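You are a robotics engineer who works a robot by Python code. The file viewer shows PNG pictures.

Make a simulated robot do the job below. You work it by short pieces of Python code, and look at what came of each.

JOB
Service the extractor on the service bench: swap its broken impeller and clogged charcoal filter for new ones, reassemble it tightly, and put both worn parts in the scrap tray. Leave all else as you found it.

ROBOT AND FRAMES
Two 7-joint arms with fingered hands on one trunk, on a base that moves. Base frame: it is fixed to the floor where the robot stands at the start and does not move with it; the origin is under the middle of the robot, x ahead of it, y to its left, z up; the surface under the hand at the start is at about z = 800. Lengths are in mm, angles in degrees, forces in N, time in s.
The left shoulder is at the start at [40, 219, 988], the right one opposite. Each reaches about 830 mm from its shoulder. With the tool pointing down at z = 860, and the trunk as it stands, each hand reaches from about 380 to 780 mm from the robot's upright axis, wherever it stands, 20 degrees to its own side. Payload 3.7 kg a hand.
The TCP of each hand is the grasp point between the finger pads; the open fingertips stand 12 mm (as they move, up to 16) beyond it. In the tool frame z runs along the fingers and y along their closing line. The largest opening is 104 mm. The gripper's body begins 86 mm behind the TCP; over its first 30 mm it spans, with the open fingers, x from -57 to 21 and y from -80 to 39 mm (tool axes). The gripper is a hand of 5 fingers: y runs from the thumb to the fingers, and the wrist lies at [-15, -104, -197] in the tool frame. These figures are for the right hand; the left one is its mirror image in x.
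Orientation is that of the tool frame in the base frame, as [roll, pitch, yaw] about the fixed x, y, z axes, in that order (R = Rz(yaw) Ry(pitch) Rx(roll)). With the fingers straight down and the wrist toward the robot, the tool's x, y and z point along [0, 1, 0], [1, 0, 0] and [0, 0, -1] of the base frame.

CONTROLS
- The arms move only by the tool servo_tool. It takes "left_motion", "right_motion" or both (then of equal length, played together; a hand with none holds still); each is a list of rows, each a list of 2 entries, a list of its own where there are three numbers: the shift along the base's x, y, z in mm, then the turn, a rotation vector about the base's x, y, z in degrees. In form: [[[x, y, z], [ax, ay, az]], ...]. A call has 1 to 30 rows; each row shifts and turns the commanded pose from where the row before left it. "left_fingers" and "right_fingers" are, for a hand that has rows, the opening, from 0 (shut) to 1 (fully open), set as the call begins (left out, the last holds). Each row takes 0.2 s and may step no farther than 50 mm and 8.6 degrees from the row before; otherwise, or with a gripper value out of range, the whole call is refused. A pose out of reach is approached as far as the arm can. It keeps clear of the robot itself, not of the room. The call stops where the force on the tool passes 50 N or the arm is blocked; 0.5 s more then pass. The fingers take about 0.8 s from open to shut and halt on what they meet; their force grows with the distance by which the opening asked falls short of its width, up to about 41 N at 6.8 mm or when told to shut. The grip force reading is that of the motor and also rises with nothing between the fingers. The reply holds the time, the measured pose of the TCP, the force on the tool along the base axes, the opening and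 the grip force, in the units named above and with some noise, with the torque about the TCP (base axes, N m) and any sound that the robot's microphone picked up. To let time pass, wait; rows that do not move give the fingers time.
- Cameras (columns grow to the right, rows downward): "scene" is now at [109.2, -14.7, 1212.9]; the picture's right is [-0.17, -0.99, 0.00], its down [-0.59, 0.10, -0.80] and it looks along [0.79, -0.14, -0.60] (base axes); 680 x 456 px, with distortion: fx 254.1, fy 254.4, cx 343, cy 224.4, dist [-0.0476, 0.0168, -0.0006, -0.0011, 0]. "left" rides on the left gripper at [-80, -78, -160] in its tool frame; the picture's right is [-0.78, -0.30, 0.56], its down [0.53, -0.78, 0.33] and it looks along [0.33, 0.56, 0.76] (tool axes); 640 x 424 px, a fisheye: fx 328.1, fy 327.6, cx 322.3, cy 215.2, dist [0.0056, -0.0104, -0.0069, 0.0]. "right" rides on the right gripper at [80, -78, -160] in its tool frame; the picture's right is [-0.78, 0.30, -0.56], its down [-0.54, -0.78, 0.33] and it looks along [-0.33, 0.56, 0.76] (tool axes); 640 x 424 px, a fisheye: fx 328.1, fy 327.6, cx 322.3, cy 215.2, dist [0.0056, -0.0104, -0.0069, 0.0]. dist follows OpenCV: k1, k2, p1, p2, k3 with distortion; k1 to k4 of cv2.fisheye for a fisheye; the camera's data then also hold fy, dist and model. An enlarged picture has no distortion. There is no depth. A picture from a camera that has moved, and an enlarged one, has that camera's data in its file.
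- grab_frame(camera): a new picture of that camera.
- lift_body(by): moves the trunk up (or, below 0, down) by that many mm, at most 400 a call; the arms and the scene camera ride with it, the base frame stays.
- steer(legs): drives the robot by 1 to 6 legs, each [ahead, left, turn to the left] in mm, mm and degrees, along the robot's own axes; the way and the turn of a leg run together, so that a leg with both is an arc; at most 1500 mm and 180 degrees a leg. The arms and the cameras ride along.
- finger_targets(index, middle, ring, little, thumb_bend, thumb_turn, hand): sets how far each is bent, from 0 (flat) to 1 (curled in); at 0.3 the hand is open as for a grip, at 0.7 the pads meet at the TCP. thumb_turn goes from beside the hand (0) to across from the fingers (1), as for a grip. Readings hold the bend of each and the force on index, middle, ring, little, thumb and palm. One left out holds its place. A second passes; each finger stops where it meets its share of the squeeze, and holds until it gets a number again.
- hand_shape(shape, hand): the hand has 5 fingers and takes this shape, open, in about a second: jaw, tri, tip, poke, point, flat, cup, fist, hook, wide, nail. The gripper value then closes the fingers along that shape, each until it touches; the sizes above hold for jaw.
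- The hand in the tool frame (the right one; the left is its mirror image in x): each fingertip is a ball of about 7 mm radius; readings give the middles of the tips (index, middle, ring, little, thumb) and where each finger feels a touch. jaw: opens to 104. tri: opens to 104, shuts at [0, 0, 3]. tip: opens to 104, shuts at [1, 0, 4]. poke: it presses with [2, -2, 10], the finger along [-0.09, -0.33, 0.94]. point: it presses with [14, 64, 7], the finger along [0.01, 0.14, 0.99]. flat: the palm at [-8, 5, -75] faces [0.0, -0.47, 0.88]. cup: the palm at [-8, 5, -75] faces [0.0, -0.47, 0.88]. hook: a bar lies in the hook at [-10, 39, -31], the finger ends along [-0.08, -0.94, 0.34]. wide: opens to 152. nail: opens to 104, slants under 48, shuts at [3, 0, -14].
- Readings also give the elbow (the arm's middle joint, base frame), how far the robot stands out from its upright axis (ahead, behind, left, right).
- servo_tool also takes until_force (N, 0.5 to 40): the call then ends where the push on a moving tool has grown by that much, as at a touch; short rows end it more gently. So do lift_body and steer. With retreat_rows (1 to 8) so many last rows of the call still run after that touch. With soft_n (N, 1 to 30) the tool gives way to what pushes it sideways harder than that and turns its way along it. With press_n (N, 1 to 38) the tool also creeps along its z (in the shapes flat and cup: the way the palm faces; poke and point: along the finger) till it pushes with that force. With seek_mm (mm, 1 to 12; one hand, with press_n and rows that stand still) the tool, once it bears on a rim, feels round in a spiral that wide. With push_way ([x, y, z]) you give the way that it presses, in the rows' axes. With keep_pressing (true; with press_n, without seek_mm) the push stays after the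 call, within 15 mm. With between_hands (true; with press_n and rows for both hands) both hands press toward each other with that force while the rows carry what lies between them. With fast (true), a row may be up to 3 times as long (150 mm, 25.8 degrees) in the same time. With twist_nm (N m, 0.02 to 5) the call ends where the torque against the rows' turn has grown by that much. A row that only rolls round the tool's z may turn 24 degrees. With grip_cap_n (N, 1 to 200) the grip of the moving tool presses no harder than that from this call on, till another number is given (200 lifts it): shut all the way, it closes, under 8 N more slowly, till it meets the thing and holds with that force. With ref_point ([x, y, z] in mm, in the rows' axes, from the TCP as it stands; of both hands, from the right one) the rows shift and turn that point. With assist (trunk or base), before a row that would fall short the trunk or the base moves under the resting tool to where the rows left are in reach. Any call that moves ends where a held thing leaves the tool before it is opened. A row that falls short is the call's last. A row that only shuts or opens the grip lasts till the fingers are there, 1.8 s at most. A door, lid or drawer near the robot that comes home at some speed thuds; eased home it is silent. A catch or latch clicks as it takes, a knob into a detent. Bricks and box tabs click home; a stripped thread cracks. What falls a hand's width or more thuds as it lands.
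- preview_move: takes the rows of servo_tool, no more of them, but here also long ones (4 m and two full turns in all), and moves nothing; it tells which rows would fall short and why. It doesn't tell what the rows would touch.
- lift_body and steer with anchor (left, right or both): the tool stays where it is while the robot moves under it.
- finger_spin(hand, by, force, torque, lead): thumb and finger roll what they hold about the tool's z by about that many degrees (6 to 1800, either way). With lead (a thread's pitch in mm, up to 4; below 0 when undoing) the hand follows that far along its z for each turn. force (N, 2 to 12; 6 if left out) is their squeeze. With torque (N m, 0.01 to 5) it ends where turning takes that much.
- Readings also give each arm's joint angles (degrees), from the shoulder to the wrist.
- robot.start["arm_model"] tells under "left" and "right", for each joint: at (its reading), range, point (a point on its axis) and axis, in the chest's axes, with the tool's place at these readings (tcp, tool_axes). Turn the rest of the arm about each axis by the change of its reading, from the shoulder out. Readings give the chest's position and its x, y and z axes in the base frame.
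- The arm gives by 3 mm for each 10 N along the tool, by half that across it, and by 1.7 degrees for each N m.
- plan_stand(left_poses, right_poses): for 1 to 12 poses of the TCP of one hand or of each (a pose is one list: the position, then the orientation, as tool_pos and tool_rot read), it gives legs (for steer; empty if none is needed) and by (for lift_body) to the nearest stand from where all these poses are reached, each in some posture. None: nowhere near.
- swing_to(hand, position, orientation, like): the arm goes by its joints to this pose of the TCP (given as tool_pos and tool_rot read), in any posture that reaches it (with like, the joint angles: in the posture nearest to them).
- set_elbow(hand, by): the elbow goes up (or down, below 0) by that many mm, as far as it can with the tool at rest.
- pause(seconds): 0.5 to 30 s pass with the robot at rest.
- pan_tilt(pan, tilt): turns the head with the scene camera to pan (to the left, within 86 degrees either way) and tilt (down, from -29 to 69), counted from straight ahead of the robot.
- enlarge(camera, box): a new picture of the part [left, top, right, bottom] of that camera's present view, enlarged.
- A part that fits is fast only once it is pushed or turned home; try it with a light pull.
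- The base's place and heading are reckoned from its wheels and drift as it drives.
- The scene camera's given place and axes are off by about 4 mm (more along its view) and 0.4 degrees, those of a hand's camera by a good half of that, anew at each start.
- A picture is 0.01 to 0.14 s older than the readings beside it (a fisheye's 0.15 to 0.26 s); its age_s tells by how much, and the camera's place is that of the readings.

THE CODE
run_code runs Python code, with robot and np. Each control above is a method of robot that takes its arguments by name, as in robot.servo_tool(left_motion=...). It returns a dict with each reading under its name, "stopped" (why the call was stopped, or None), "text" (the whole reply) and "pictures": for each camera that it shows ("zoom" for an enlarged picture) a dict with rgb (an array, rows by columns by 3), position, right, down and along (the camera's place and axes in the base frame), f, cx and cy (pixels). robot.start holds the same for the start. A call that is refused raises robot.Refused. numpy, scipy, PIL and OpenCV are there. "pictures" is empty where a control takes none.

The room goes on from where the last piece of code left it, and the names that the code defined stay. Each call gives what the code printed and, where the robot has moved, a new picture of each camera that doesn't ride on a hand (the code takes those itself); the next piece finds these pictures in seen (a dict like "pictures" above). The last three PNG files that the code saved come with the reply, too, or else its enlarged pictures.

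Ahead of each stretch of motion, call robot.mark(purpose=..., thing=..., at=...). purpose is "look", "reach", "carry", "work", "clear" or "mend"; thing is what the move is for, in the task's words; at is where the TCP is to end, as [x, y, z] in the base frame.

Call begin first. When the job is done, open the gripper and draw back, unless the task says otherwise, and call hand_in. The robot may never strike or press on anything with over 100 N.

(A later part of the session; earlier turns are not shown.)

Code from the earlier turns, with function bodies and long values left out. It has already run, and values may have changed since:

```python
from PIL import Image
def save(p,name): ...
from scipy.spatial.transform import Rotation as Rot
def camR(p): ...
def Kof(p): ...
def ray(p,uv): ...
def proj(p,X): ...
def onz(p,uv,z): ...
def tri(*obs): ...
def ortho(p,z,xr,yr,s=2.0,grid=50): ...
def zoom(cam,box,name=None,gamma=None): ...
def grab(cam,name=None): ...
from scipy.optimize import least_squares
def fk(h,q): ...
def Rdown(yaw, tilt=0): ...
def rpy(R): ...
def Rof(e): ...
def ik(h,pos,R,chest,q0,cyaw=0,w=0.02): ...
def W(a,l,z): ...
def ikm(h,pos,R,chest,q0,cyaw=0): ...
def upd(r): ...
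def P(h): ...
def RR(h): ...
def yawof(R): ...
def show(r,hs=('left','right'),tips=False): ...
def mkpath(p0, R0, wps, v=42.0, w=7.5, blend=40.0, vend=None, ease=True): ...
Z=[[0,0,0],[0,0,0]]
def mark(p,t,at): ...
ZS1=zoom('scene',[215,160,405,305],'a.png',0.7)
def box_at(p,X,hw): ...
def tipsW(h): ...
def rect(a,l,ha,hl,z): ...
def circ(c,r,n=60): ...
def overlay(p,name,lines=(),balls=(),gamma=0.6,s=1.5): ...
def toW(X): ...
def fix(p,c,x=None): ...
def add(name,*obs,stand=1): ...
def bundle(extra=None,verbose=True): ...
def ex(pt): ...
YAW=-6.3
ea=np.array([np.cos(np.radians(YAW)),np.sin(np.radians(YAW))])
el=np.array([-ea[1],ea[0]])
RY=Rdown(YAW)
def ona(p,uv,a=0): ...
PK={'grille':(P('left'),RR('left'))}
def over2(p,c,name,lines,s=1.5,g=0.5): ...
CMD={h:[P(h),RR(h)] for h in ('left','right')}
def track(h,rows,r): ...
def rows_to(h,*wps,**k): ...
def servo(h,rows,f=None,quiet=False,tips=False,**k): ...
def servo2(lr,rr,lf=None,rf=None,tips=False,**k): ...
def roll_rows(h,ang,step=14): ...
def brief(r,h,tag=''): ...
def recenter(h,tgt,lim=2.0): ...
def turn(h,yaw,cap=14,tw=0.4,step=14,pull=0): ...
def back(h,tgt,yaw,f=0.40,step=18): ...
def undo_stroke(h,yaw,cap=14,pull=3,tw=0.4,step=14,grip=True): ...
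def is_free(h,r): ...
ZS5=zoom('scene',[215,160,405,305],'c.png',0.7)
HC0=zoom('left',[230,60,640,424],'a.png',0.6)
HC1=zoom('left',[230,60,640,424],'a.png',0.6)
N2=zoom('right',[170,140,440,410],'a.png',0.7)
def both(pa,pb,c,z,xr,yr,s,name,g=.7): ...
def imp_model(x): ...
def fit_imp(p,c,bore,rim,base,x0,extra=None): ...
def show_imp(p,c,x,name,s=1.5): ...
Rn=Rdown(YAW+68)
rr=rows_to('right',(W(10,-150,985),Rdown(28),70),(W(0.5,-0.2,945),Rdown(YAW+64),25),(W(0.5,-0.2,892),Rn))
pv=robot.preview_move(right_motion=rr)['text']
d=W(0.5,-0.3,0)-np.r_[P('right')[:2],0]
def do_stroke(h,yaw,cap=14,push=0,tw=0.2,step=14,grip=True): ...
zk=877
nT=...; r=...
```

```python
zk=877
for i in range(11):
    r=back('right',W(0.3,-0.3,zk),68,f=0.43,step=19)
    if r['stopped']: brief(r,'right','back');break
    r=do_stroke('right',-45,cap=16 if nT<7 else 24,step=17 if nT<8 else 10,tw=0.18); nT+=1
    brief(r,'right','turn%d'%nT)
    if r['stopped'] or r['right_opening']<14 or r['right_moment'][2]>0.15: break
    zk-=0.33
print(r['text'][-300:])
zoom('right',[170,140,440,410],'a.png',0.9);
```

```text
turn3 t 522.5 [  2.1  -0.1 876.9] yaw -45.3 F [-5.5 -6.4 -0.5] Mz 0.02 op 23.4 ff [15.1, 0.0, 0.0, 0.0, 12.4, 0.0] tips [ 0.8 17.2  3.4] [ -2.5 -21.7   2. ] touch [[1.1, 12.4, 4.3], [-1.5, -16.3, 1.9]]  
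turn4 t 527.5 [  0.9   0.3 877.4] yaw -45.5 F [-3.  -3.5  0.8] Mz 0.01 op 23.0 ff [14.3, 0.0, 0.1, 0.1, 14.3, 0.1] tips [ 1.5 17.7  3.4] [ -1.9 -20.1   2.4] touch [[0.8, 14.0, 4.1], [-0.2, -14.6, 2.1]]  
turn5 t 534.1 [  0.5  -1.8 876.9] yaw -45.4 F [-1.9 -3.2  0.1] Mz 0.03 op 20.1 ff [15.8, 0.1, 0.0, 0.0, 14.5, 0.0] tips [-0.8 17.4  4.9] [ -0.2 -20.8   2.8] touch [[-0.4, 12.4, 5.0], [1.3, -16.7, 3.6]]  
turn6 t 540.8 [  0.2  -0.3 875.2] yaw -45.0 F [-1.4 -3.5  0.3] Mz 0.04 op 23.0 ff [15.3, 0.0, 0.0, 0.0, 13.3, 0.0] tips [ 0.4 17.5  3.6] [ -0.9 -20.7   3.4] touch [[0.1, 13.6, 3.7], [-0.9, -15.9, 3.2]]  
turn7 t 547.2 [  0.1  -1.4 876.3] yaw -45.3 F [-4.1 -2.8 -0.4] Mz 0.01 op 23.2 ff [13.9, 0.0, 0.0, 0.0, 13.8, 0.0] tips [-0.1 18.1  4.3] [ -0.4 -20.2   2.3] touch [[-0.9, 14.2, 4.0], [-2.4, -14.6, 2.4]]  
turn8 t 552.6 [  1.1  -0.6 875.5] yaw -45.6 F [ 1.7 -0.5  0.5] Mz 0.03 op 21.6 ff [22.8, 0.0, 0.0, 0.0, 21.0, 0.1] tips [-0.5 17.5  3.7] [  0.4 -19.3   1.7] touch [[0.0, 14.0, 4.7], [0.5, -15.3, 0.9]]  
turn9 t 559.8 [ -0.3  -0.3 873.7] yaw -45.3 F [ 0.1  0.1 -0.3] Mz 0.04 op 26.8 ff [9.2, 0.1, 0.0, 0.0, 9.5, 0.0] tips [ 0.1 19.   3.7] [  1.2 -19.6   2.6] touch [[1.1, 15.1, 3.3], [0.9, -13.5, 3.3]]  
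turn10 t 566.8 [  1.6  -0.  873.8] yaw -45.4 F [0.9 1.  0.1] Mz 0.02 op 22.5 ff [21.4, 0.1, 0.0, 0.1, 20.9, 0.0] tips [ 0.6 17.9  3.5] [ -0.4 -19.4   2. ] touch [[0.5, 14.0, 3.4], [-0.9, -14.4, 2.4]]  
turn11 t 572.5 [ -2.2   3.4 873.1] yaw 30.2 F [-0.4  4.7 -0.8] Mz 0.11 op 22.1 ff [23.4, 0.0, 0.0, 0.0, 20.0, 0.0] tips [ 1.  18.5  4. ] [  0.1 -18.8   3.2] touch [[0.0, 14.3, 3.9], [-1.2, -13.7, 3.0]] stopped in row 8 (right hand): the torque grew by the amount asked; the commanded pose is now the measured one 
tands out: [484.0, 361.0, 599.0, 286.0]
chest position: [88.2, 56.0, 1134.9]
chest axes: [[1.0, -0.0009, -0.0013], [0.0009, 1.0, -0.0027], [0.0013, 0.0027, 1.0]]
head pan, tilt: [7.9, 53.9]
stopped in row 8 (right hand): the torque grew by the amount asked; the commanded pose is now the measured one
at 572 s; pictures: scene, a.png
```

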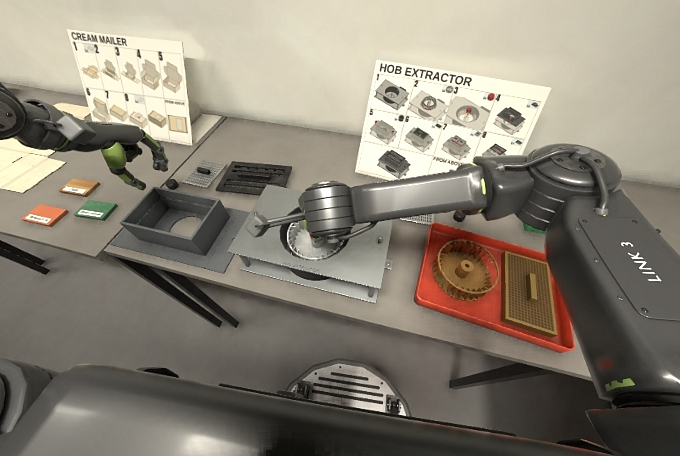

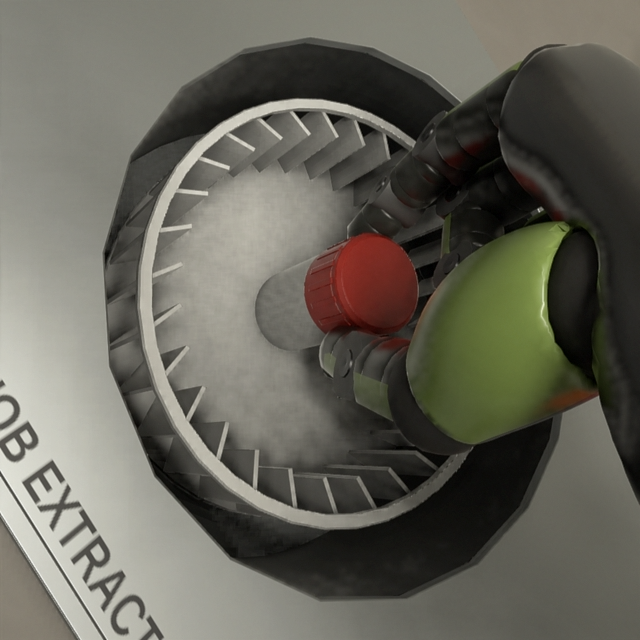

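```python
r=servo('right',[Z,Z],f=0,grip_cap_n=36,quiet=True); brief(r,'right','grip')
NA=zoom('right',[250,230,370,350],'a.png',0.8)
for i in range(6):
    r=servo('right',roll_rows('right',-4),twist_nm=0.3,quiet=True); brief(r,'right','tight')
    if r['stopped'] or r['right_moment'][2]>0.33: break
NB=zoom('right',[250,230,370,350],'b.png',0.8)
```

```text
grip t 573.2 [ -1.1   2.2 873. ] yaw 30.2 F [-0.9  3.3  0.1] Mz 0.17 op 20.3 ff [31.4, 0.0, 0.1, 0.1, 29.7, 0.0] tips [ 1.  18.5  4. ] [  0.1 -17.7   1.8] touch [[-0.5, 14.9, 4.0], [-0.4, -13.8, 2.2]]  
tight t 573.7 [ -1.1   2.6 873.2] yaw 26.6 F [-2.3  6.1  0.3] Mz 0.25 op 20.3 ff [32.3, 0.1, 0.1, 0.2, 29.7, 0.0] tips [ 1.  18.5  4. ] [ -0.1 -18.1   2.5] touch [[-1.4, 15.4, 4.3], [-1.0, -13.2, 2.4]]  
tight t 574.1 [ -2.7   3.6 874.2] yaw 22.7 F [-1.4  5.5 -0.3] Mz 0.23 op 20.3 ff [33.0, 0.0, 0.0, 0.1, 30.0, 0.1] tips [ 1.  18.5  4. ] [ -1.4 -18.2   2.2] touch [[-0.6, 15.0, 4.0], [-0.7, -13.2, 2.4]]  
tight t 574.7 [ -2.5   5.  875.2] yaw 18.3 F [-2.2  5.8  0. ] Mz 0.27 op 19.9 ff [33.1, 0.0, 0.1, 0.0, 30.3, 0.1] tips [ 1.  18.5  4. ] [ -1.3 -17.    2.5] touch [[0.2, 14.7, 3.5], [-1.7, -12.5, 2.2]]  
tight t 575.2 [ -2.4   5.2 875. ] yaw 14.9 F [-2.1  7.5 -0.3] Mz 0.33 op 20.6 ff [34.9, 0.0, 0.0, 0.1, 31.0, 0.0] tips [ 1.  18.5  4. ] [ -1.3 -17.    2.5] touch [[0.2, 15.2, 3.2], [-2.7, -12.5, 2.2]]  
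tight t 575.7 [ -2.7   5.2 875.1] yaw 10.7 F [-0.6  8.5  0.2] Mz 0.37 op 20.8 ff [35.8, 0.1, 0.0, 0.0, 30.5, 0.1] tips [ 1.  18.5  4. ] [ -1.9 -17.    2.5] touch [[0.2, 15.5, 3.4], [-1.8, -12.1, 2.2]]
at 576 s; pictures: scene, a.png, b.png
```

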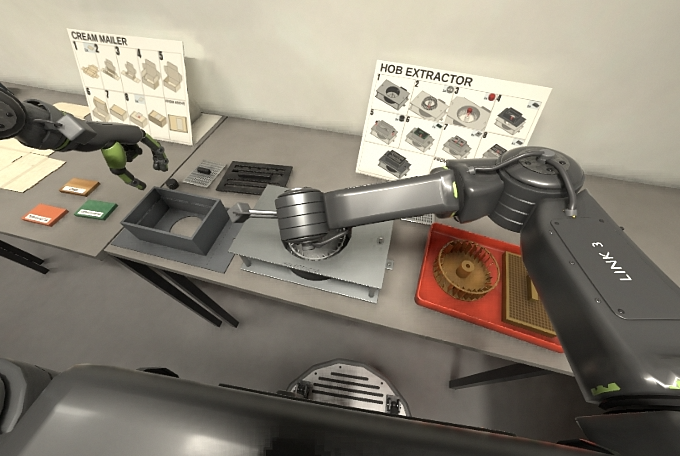

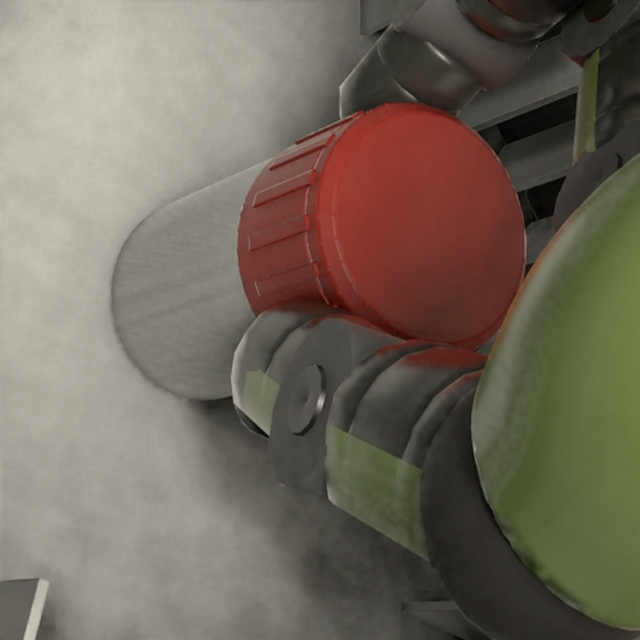

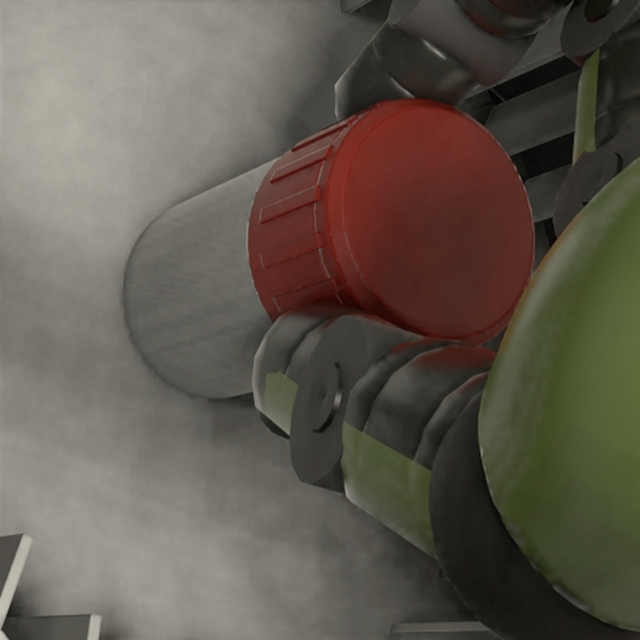

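```python
for i in range(4):
    r=servo('right',[[[0,0.6,0],[0,0,-4]]],twist_nm=0.3,quiet=True); brief(r,'right','tight')
    if r['stopped'] or r['right_moment'][2]>0.48: break
NC=zoom('right',[250,230,370,350],'a.png',0.8)
print(r['robot x, y, heading'],r['chest position'])
mark('clear','red impeller nut',W(20,-200,990))
r=servo('right',[Z,Z,Z],f=0.46,quiet=True); brief(r,'right','open')
ND=zoom('right',[250,230,370,350],'b.png',0.8)
print(r['robot x, y, heading'],r['chest position'])
```

```text
tight t 576.3 [  7.4   5.4 873.5] yaw 5.8 F [18.5 11.9 -5.9] Mz 0.08 op 16.8 ff [23.0, 0.1, 0.0, 0.0, 0.0, 0.0] tips [2.2 8.2 1.2] [ 11.6  15.7 -13.3] touch [[-0.9, 5.8, 0.5]]  
tight t 577.1 [ 10.    7.3 873.6] yaw 5.3 F [13.6  8.7 -6. ] Mz 0.04 op 16.3 ff [19.1, 0.1, 0.0, 0.0, 0.0, 0.0] tips [2.2 5.6 1.6] [ 12.2  15.2 -10.9] touch [[0.4, 4.9, -1.2]] stopped in row 1 (right hand): the held thing left the tool; the commanded pose is now the measured one 
[90.5, 52.1, -0.1] [91.7, 56.5, 1136.5]
open t 580.0 [  9.6   7.  875. ] yaw 5.3 F [2.7 2.  0.2] Mz -0.01 op 48.4 ff [0.0, 0.1, 0.0, 0.1, 0.0, 0.1] tips [ 0.2 31.6  3.7] [  0.2 -32.7   3.2] touch []  
[90.6, 52.3, 0.0] [90.0, 56.0, 1136.7]
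at 580 s; pictures: scene, a.png, b.png
```

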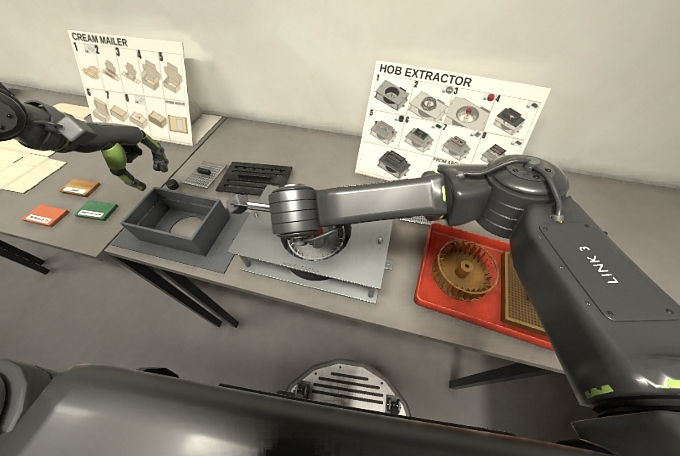

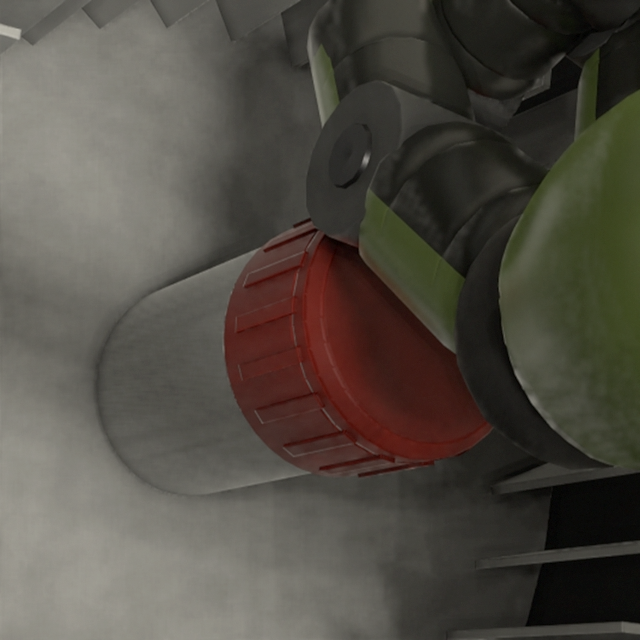

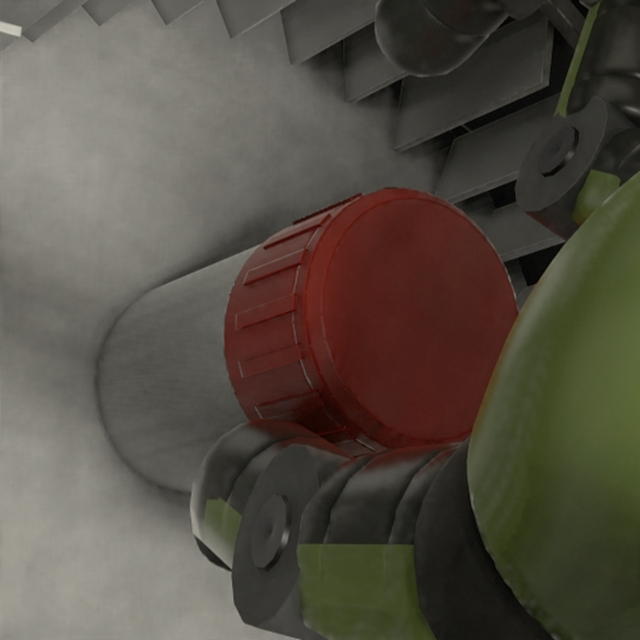

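```python
CMD['right']=[P('right'),RR('right')]
mark('clear','red impeller nut',[590,-150,950])
r=upd(robot.hand_shape(shape='wide',hand='left'))
rr=rows_to('right',(W(4,3,882),RR('right'),5),(W(3,2,945),RY,35),([600,-160,950],Rdown(-10)))
pc,Rc=PK['cov']; print(toW(pc),rpy(Rc))
lr=[Z]*2+rows_to('left',(np.r_[pc[:2],935],RY,25),(np.r_[pc[:2],895],RY))
mark('reach','extractor cover',pc)
r=servo2(lr,rr)
S12=zoom('scene',[260,180,370,265]); q=fix(S12,'scene')
overlay(q,'a.png',[circ(W(0,0,879.5),14),circ(W(0,0,861.5),15),circ(W(0,0,865),65),circ(W(0,140.5,898),3),circ(W(0,-140.5,898),3),rect(0,0,99,160,884.5)],s=2,gamma=1)
HC3=zoom('left',[230,60,640,424],'b.png',0.6)
```

```text
[-30.6 349.7 864. ] [-179.4    0.1   83.5]
t 584.3 stopped: None
  left [504.2 521.1 894. ] [179.8  -0.1  83.6] F [-0.7  0.   0.9] M [0.04, 0.03, 0.03] open 151.2 grip 0.1 [0.0, 0.1, 0.0, 0.1, 0.1, 0.1] q [ 73.  96. -82. 109.  84. -44.   8.]
  right [ 595.8 -161.2  950.6] [-179.8   -0.1   80.2] F [-0.8 -0.4  0.7] M [-0.01, 0.01, -0.04] open 48.0 grip 0.1 [0.0, 0.0, 0.0, 0.0, 0.0, 0.1] q [  94.   53.  -91.  115. -123.   80. -105.]
  + left joints allow a turn about the tool's z of [170.0, -160.0]
  + right joints allow a turn about the tool's z of [300.0, -40.0]
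at 584 s; pictures: scene, a.png, b.png
```

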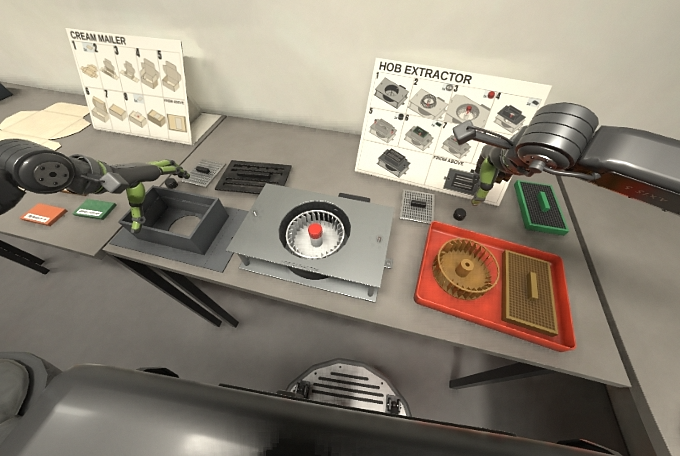

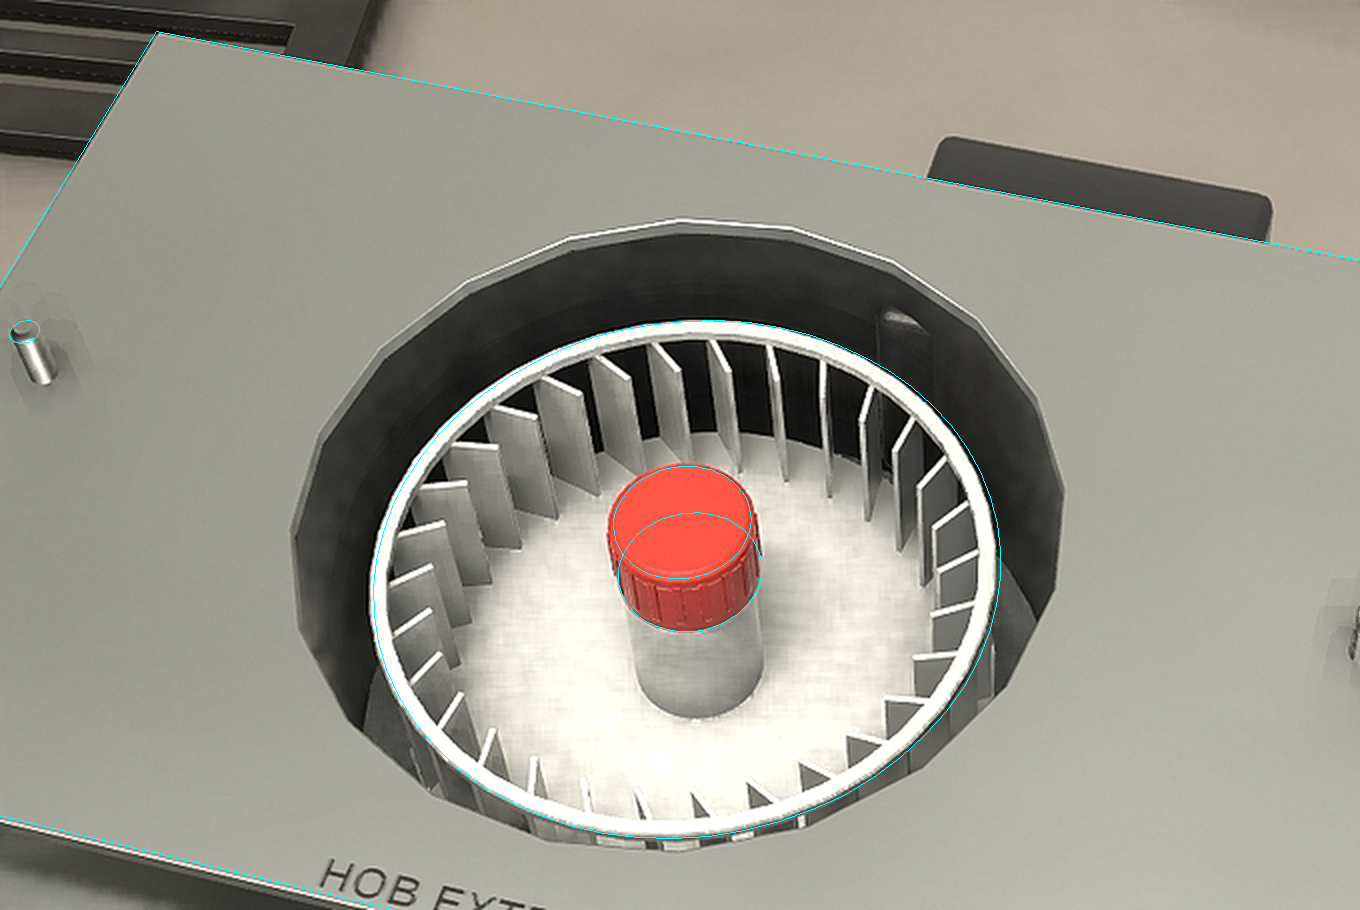

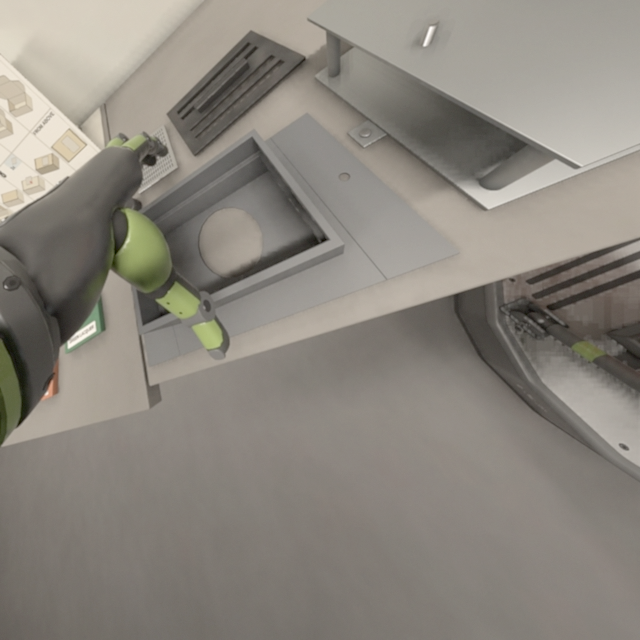

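```python
q=fix(HC3,'left'); print([toW(onz(q,uv,877.5)) for uv in [(254,131),(343,243)]], toW(onz(q,(344,177),805.5)))
r=servo('left',rows_to('left',(np.r_[pc[:2],862.5],RY),v=10),quiet=True); brief(r,'left','down')
mark('work','extractor cover',P('left'))
r=servo('left',[Z,Z,Z,Z],f=0,grip_cap_n=38,tips=True)
mark('carry','extractor cover',W(-1,-4.5,946))
p=CMD['left'][0]
r=servo('left',[[[0,0,d],[0,0,0]] for d in (2,4,6,8)],quiet=True); brief(r,'left','lift')
if not r['stopped'] and r['left_opening']>105:
    lr=rows_to('left',(np.r_[p[:2],988],RY,35),(W(-1,60,988),RY,30),(W(-1,-4.5,982),RY,8),(W(-1,-4.5,968),RY),v=38)
    r=servo('left',lr,tips=True); print(toW(P('left')))
    HC4=zoom('left',[230,60,640,424]); HC5=zoom('left',[440,110,640,290],'a.png',0.7)
    S13=zoom('scene',[215,150,405,295],'b.png',0.7)
    Image.fromarray((HC1['rgb']*.5+HC4['rgb']*.5).astype(np.uint8)).crop((80,60,520,420)).resize((1100,900),Image.LANCZOS).save('c.png')
```

```text
[array([ 28.4, 258.4, 877.5]), array([-89.6, 255.8, 877.5])] [-29.5 212.6 805.5]
down t 586.0 [-30.7 350.2 861.2] yaw -0.1 F [0.  0.  0.7] Mz 0.02 op 151.2 ff [0.1, 0.1, 0.0, 0.0, 0.0, 0.0] tips [ -6.5  81.3 -13.6] [ -1.4 -84.4 -14.4] touch []  
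t 588.3 stopped: None
  left [502.9 522.1 864.8] [-180.     0.1   83.3] F [0.8 1.7 5.4] M [-0.07, 0.39, -0.27] open 115.6 grip 38.2 [27.0, 12.7, 7.6, 0.0, 48.4, 0.1] q [ 70.  95. -85. 107.  82. -39.   9.]
   tips [[-6.2, 66.4, -2.3], [10.6, 65.0, 1.0], [27.6, 64.7, -2.8], [42.5, 55.5, -19.1], [-0.2, -67.5, -2.0]]
  + left_mean force [0.82, 0.46, 1.64]
  + left_touch [[-7.2, 61.1, -12.2], [10.8, 61.9, 0.4], [28.1, 60.3, -5.7], None, [-0.1, -61.1, -11.6]]
  + right_mean force [-0.16, 0.05, 0.04]
  + left joints allow a turn about the tool's z of [170.0, -160.0]
lift t 589.6 [-31.4 349.3 881.8] yaw 0.0 F [ 0.2  0.2 -4.9] Mz -0.02 op 113.4 ff [28.5, 12.7, 7.0, 0.1, 46.9, 0.0] tips [-6.2 66.4 -2.3] [ -2.4 -66.6  -0.7] touch [[-7.1, 61.8, -11.2], [10.9, 60.7, 0.9], [28.1, 59.7, -5.1], [-1.8, -60.7, -10.7]]  
t 593.7 stopped: None
  left [495.  165.5 968.1] [179.8   0.1  83.7] F [-0.7  0.1 -5.6] M [-0.02, 0.01, -0.02] open 112.0 grip 37.8 [28.7, 13.5, 9.8, 0.0, 50.5, 0.0] q [ 86.  45. -77. 134.  59. -93.  79.]
   tips [[-6.5, 66.0, -1.3], [9.6, 65.4, 2.1], [26.7, 64.1, -1.6], [42.5, 55.5, -19.1], [-1.2, -66.7, -1.9]]
  + left_touch [[-6.5, 61.5, -11.1], [9.5, 61.4, 2.2], [26.9, 60.1, -5.1], None, [-2.1, -61.0, -8.2]]
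  + left joints allow a turn about the tool's z of [240.0, -130.0]
[ -0.5  -4.2 968.1]
at 594 s; pictures: scene, a.png, b.png, c.png
```

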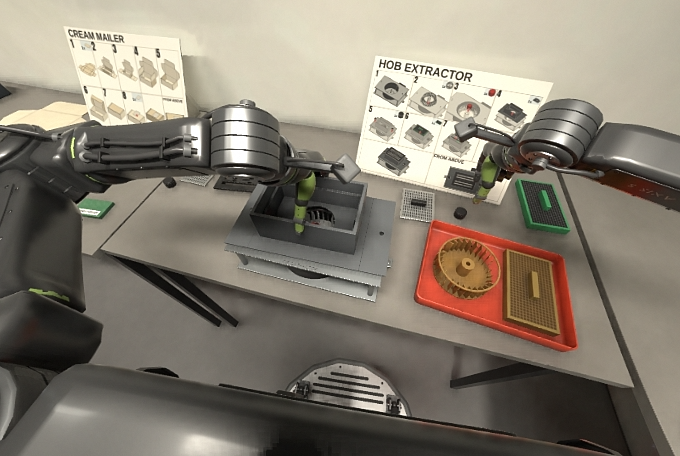

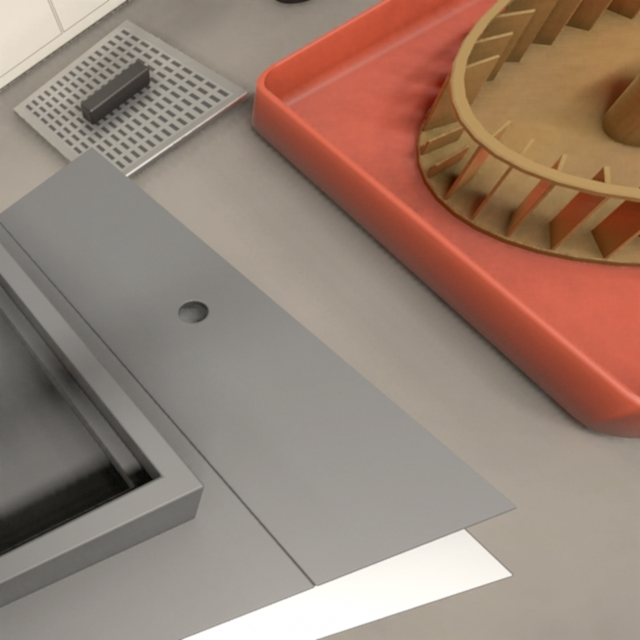

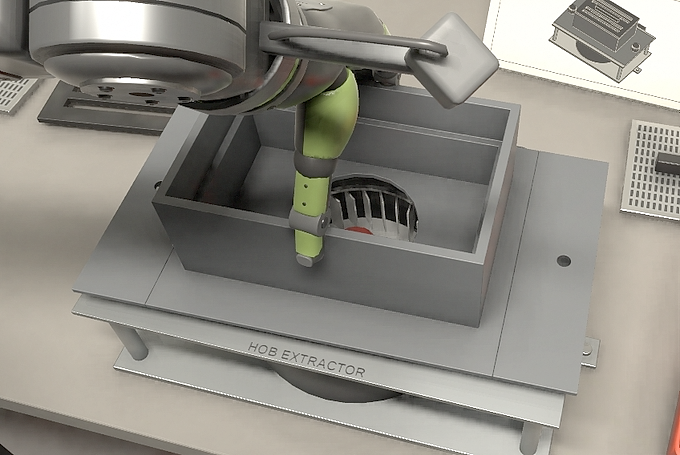

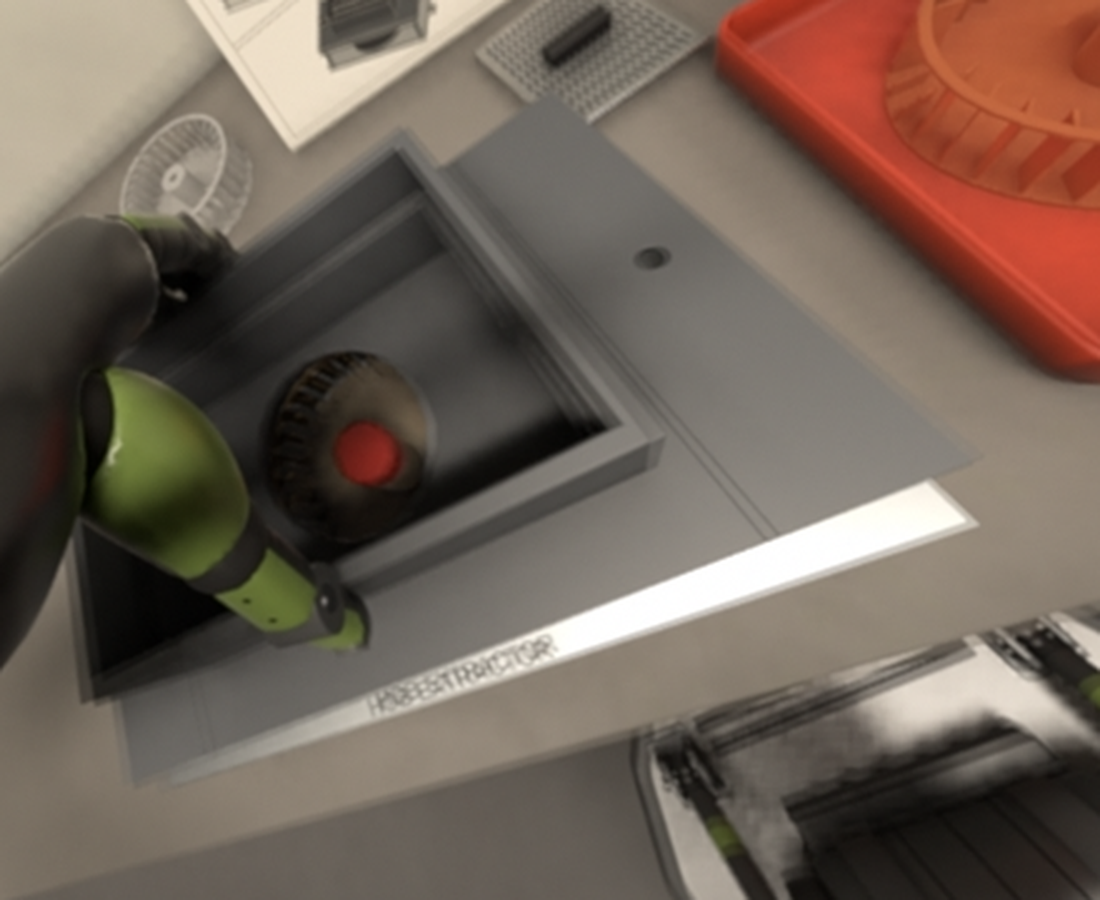

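```python
def fit_pose(obs,x0=None,verbose=True):
    # obs: (picture fixed, uv, model point in the extractor frame relative to pivot); returns shift and rotation in the extractor frame
    def place(x,m): 
        v=Rot.from_rotvec(np.radians(x[3:])).apply(np.array(m,float))+x[:3]; return W(v[0],v[1],v[2])
    def f(x):
        res=[]
        for q,uv,m in obs:
            X=place(x,m); res+=list((proj(q,X)-uv)*np.linalg.norm(X-q['position'])/q['f'])
        return res
    s=least_squares(f,x0)
    if verbose: print('pose',np.round(s.x,2).tolist(),'res',np.round(s.fun,1).tolist())
    return s.x,place
q5=fix(ZS5,'scene'); q1=fix(ZS1,'scene')
print('plate seated',[toW(onz(q1,uv,888.5)) for uv in [(78,264),(562,378),(601,151)]])
q13=fix(S13,'scene'); print('deck',[toW(onz(q13,uv,884.5)) for uv in [(71,312),(559,427)]])
qh=fix(HC5,'left'); print('deck h',toW(onz(qh,(511,575),884.5)))
qh0=fix(HC0,'left'); print('seated h',[toW(onz(qh0,uv,z)) for uv,z in [((300,97),888.5),((473,250),888.5),((339,237),960.5),((240,113),960.5),((488,265),884.5)]])
obs=[(q13,(152,202),(-60.5,95.5,72)),(q13,(484,265),(-60.5,-95.5,72)),(q13,(521,104),(60.5,-95.5,72)),(q13,(73,290),(-89.5,159.7,0)),(q13,(577,392),(-89.5,-159.7,0)),(q13,(609,162),(89.5,-159.7,0)),(q13,(563.5,261),(0,-140.3,0)),
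(qh,(92,149),(89.5,-159.7,0)),(qh,(515,508),(-89.5,-159.7,0)),(qh,(193,312),(0,-140.3,0)),(qh,(203,487),(-60.5,-95.5,72))]
x,pl=fit_pose(obs,np.array([0,0,910.,0,0,0]))
print('holes',toW(pl(x,(0,140.3,-4))),toW(pl(x,(0,-140.3,-4))))
x_s,pl=fit_pose(obs[:7],x); print('holes scene only',toW(pl(x_s,(0,140.3,-4))),toW(pl(x_s,(0,-140.3,-4))))
```

```text
plate seated [array([-90.5, 158.8, 888.5]), array([ -90.8, -159.4,  888.5]), array([  88.9, -158.2,  888.5])]
deck [array([-100.4,  159.4,  884.5]), array([ -99.6, -159.3,  884.5])]
deck h [ -99.5 -159.4  884.5]
seated h [array([  89.6, -159.6,  888.5]), array([ -89.8, -160.1,  888.5]), array([-60.3, -97.4, 960.5]), array([ 58.4, -96. , 960.5]), array([ -99.5, -160.8,  884.5])]
pose [-0.08, -3.51, 905.09, 0.35, -0.85, 1.76] res [0.0, 0.1, -0.1, -0.4, -0.1, 0.4, -0.5, -0.2, 0.7, 0.8, 0.2, 0.2, 1.1, -0.1, -0.5, -0.3, -0.2, -0.1, 0.3, 0.2, -0.5, 0.4]
holes [ -4.3 136.7 901.9] [   4.3 -143.7  900.3]
pose [0.72, -3.05, 904.34, 0.48, -1.11, 1.81] res [0.2, 0.3, -0.3, -0.3, -0.4, 0.4, -0.2, -0.4, 0.2, 0.5, -0.3, -0.1, 0.7, -0.4]
holes scene only [ -3.7 137.2 901.5] [   5.3 -143.2  899.2]
at 594 s; pictures: none, as the robot has not moved
```

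```python
E3=np.array([np.r_[ea,0],np.r_[el,0],[0,0,1]]).T
def correct_rows(h,x,goal,n=2):
    # move the hand so that the part at pose x comes to goal (position in the extractor frame, level)
    Rc=Rot.from_rotvec(-np.radians(E3@x[3:])); c=W(*x[:3]); g=W(*goal); p=P(h)
    d=g+Rc.apply(p-c)-p; w=np.degrees(Rc.as_rotvec())
    return [[(d/n).tolist(),(w/n).tolist()] for _ in range(n)]
xm=(x+x_s)/2
r=servo('left',correct_rows('left',xm,(-0.2,0,xm[2]+0.5))+[Z],quiet=True); brief(r,'left','align')
HC6=zoom('left',[440,110,640,290],'a.png',0.7)
S14=zoom('scene',[215,150,405,295],'b.png',0.7)
def cover_lines(z): return [rect(0,0,60.5,95.5,z+72),rect(0,0,90,159.7,z),circ(W(0,140.3,z),4.5),circ(W(0,-140.3,z),4.5),rect(0,0,99.7,159.7,884.5)]
overlay(fix(S14,'scene'),'b.png',cover_lines(xm[2]+.5),s=2,gamma=.7); overlay(fix(HC6,'left'),'a.png',cover_lines(xm[2]+.5),s=1.5,gamma=.7)
```

```text
align t 594.4 [ -0.9  -1.2 968.1] yaw -1.4 F [-0.3  0.4 -6.1] Mz 0.02 op 111.6 ff [28.7, 13.6, 9.6, 0.0, 50.3, 0.0] tips [-6.5 66.  -1.3] [ -1.1 -68.1  -2. ] touch [[-6.9, 61.6, -9.9], [10.5, 60.1, 1.4], [27.3, 60.5, -5.6], [-0.9, -61.2, -8.9]]
at 594 s; pictures: scene, b.png, a.png
```

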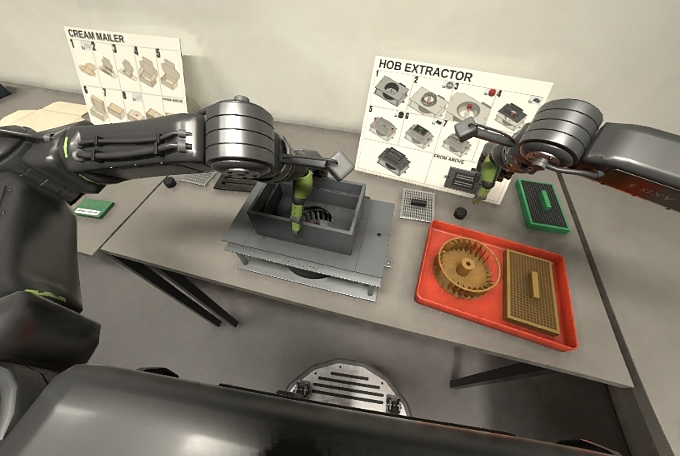

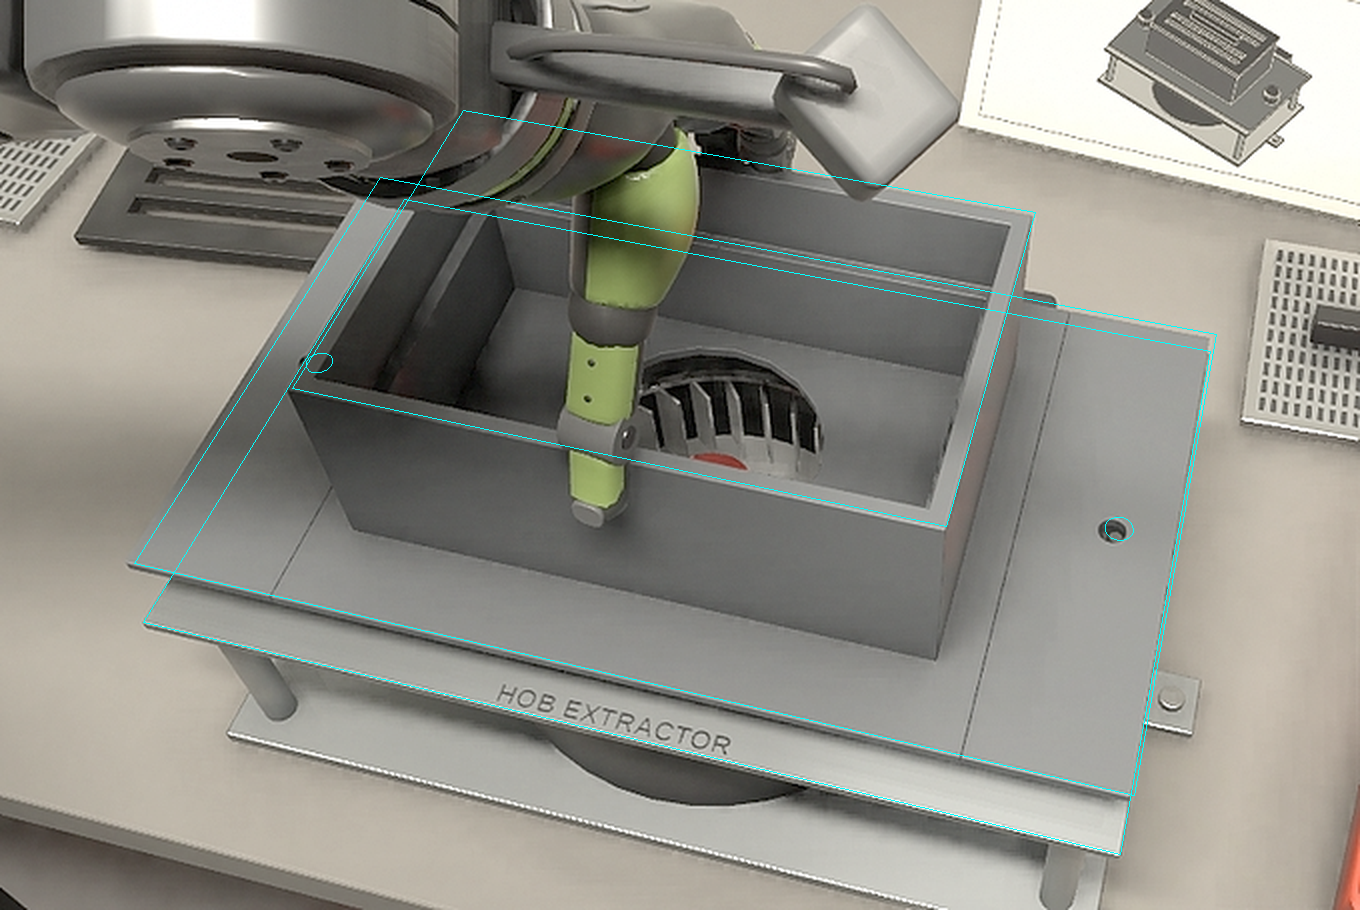

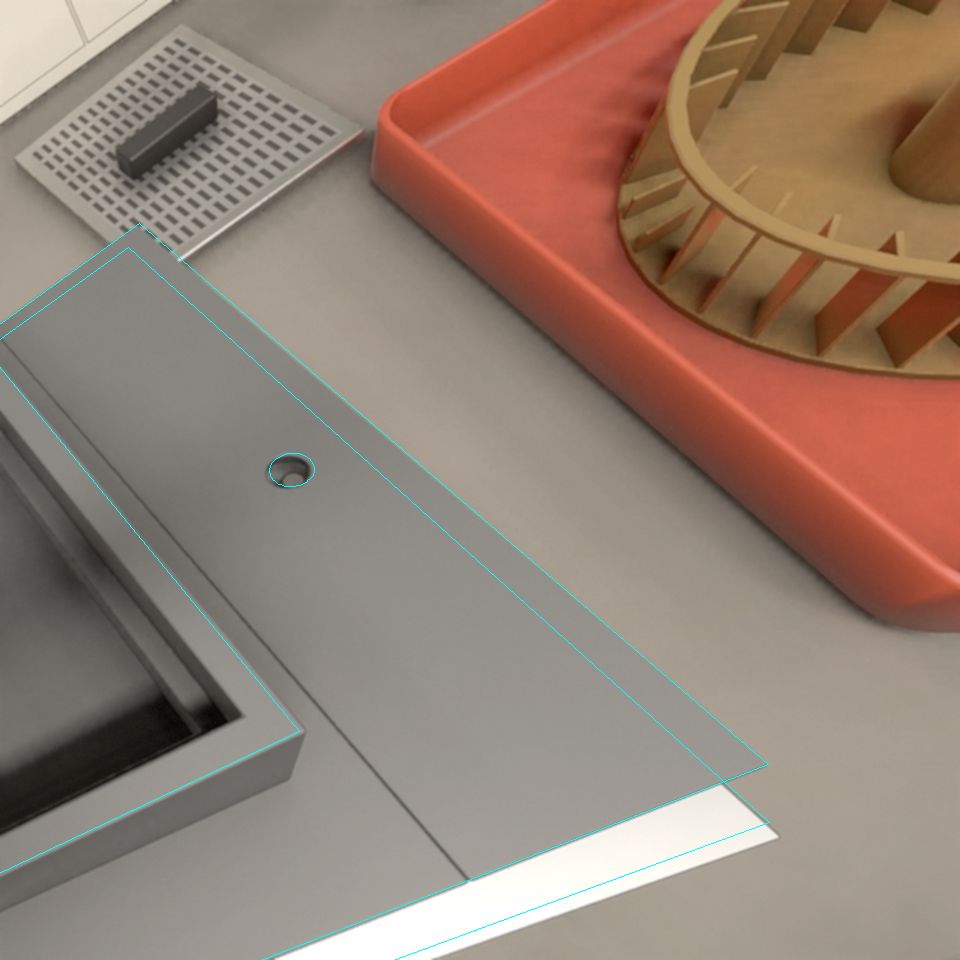

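```python
mark('work','extractor cover',W(-1,-2.5,951))
d=-1.2*np.r_[el,0]
r=servo('left',[[(d+[0,0,-1]).tolist(),[0,0,0]]]+[[[0,0,-2],[0,0,0]]]*11,until_force=7,tips=True); print(toW(P('left')))
HC7=zoom('left',[440,110,640,290]); S15=zoom('scene',[215,150,405,295])
overlay(fix(S15,'scene'),'b.png',cover_lines(888.5),s=2,gamma=.7); overlay(fix(HC7,'left'),'a.png',cover_lines(888.5),s=1.5,gamma=.7)
```

```text
t 597.5 stopped: stopped in row 12 (left hand): the force on the tool changed by as much as was asked; the commanded pose now lies on the row's line, as far along as the tool got
  left [495.5 166.2 951.1] [-179.2    0.4   82.3] F [-0.4 -0.2 -5.3] M [0.0, 0.08, 0.05] open 111.4 grip 37.5 [29.9, 12.8, 10.3, 0.1, 50.8, 0.0] q [ 84.  46. -78. 134.  57. -91.  77.]
   tips [[-7.3, 65.2, -0.5], [9.6, 65.4, 2.1], [26.8, 64.2, -2.2], [42.5, 55.5, -19.1], [-1.1, -68.1, -2.0]]
  + left_touch [[-7.8, 61.4, -11.0], [10.7, 60.2, 2.1], [27.6, 59.2, -5.0], None, [-1.2, -60.6, -9.3]]
  + left joints allow a turn about the tool's z of [240.0, -100.0]
  + stopped in row 12 (left hand) the force on the tool changed by as much as was asked; the commanded pose now lies on the row's line, as far along as the tool got
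[ -0.1  -3.4 951.1]
at 597 s; pictures: scene, b.png, a.png
```

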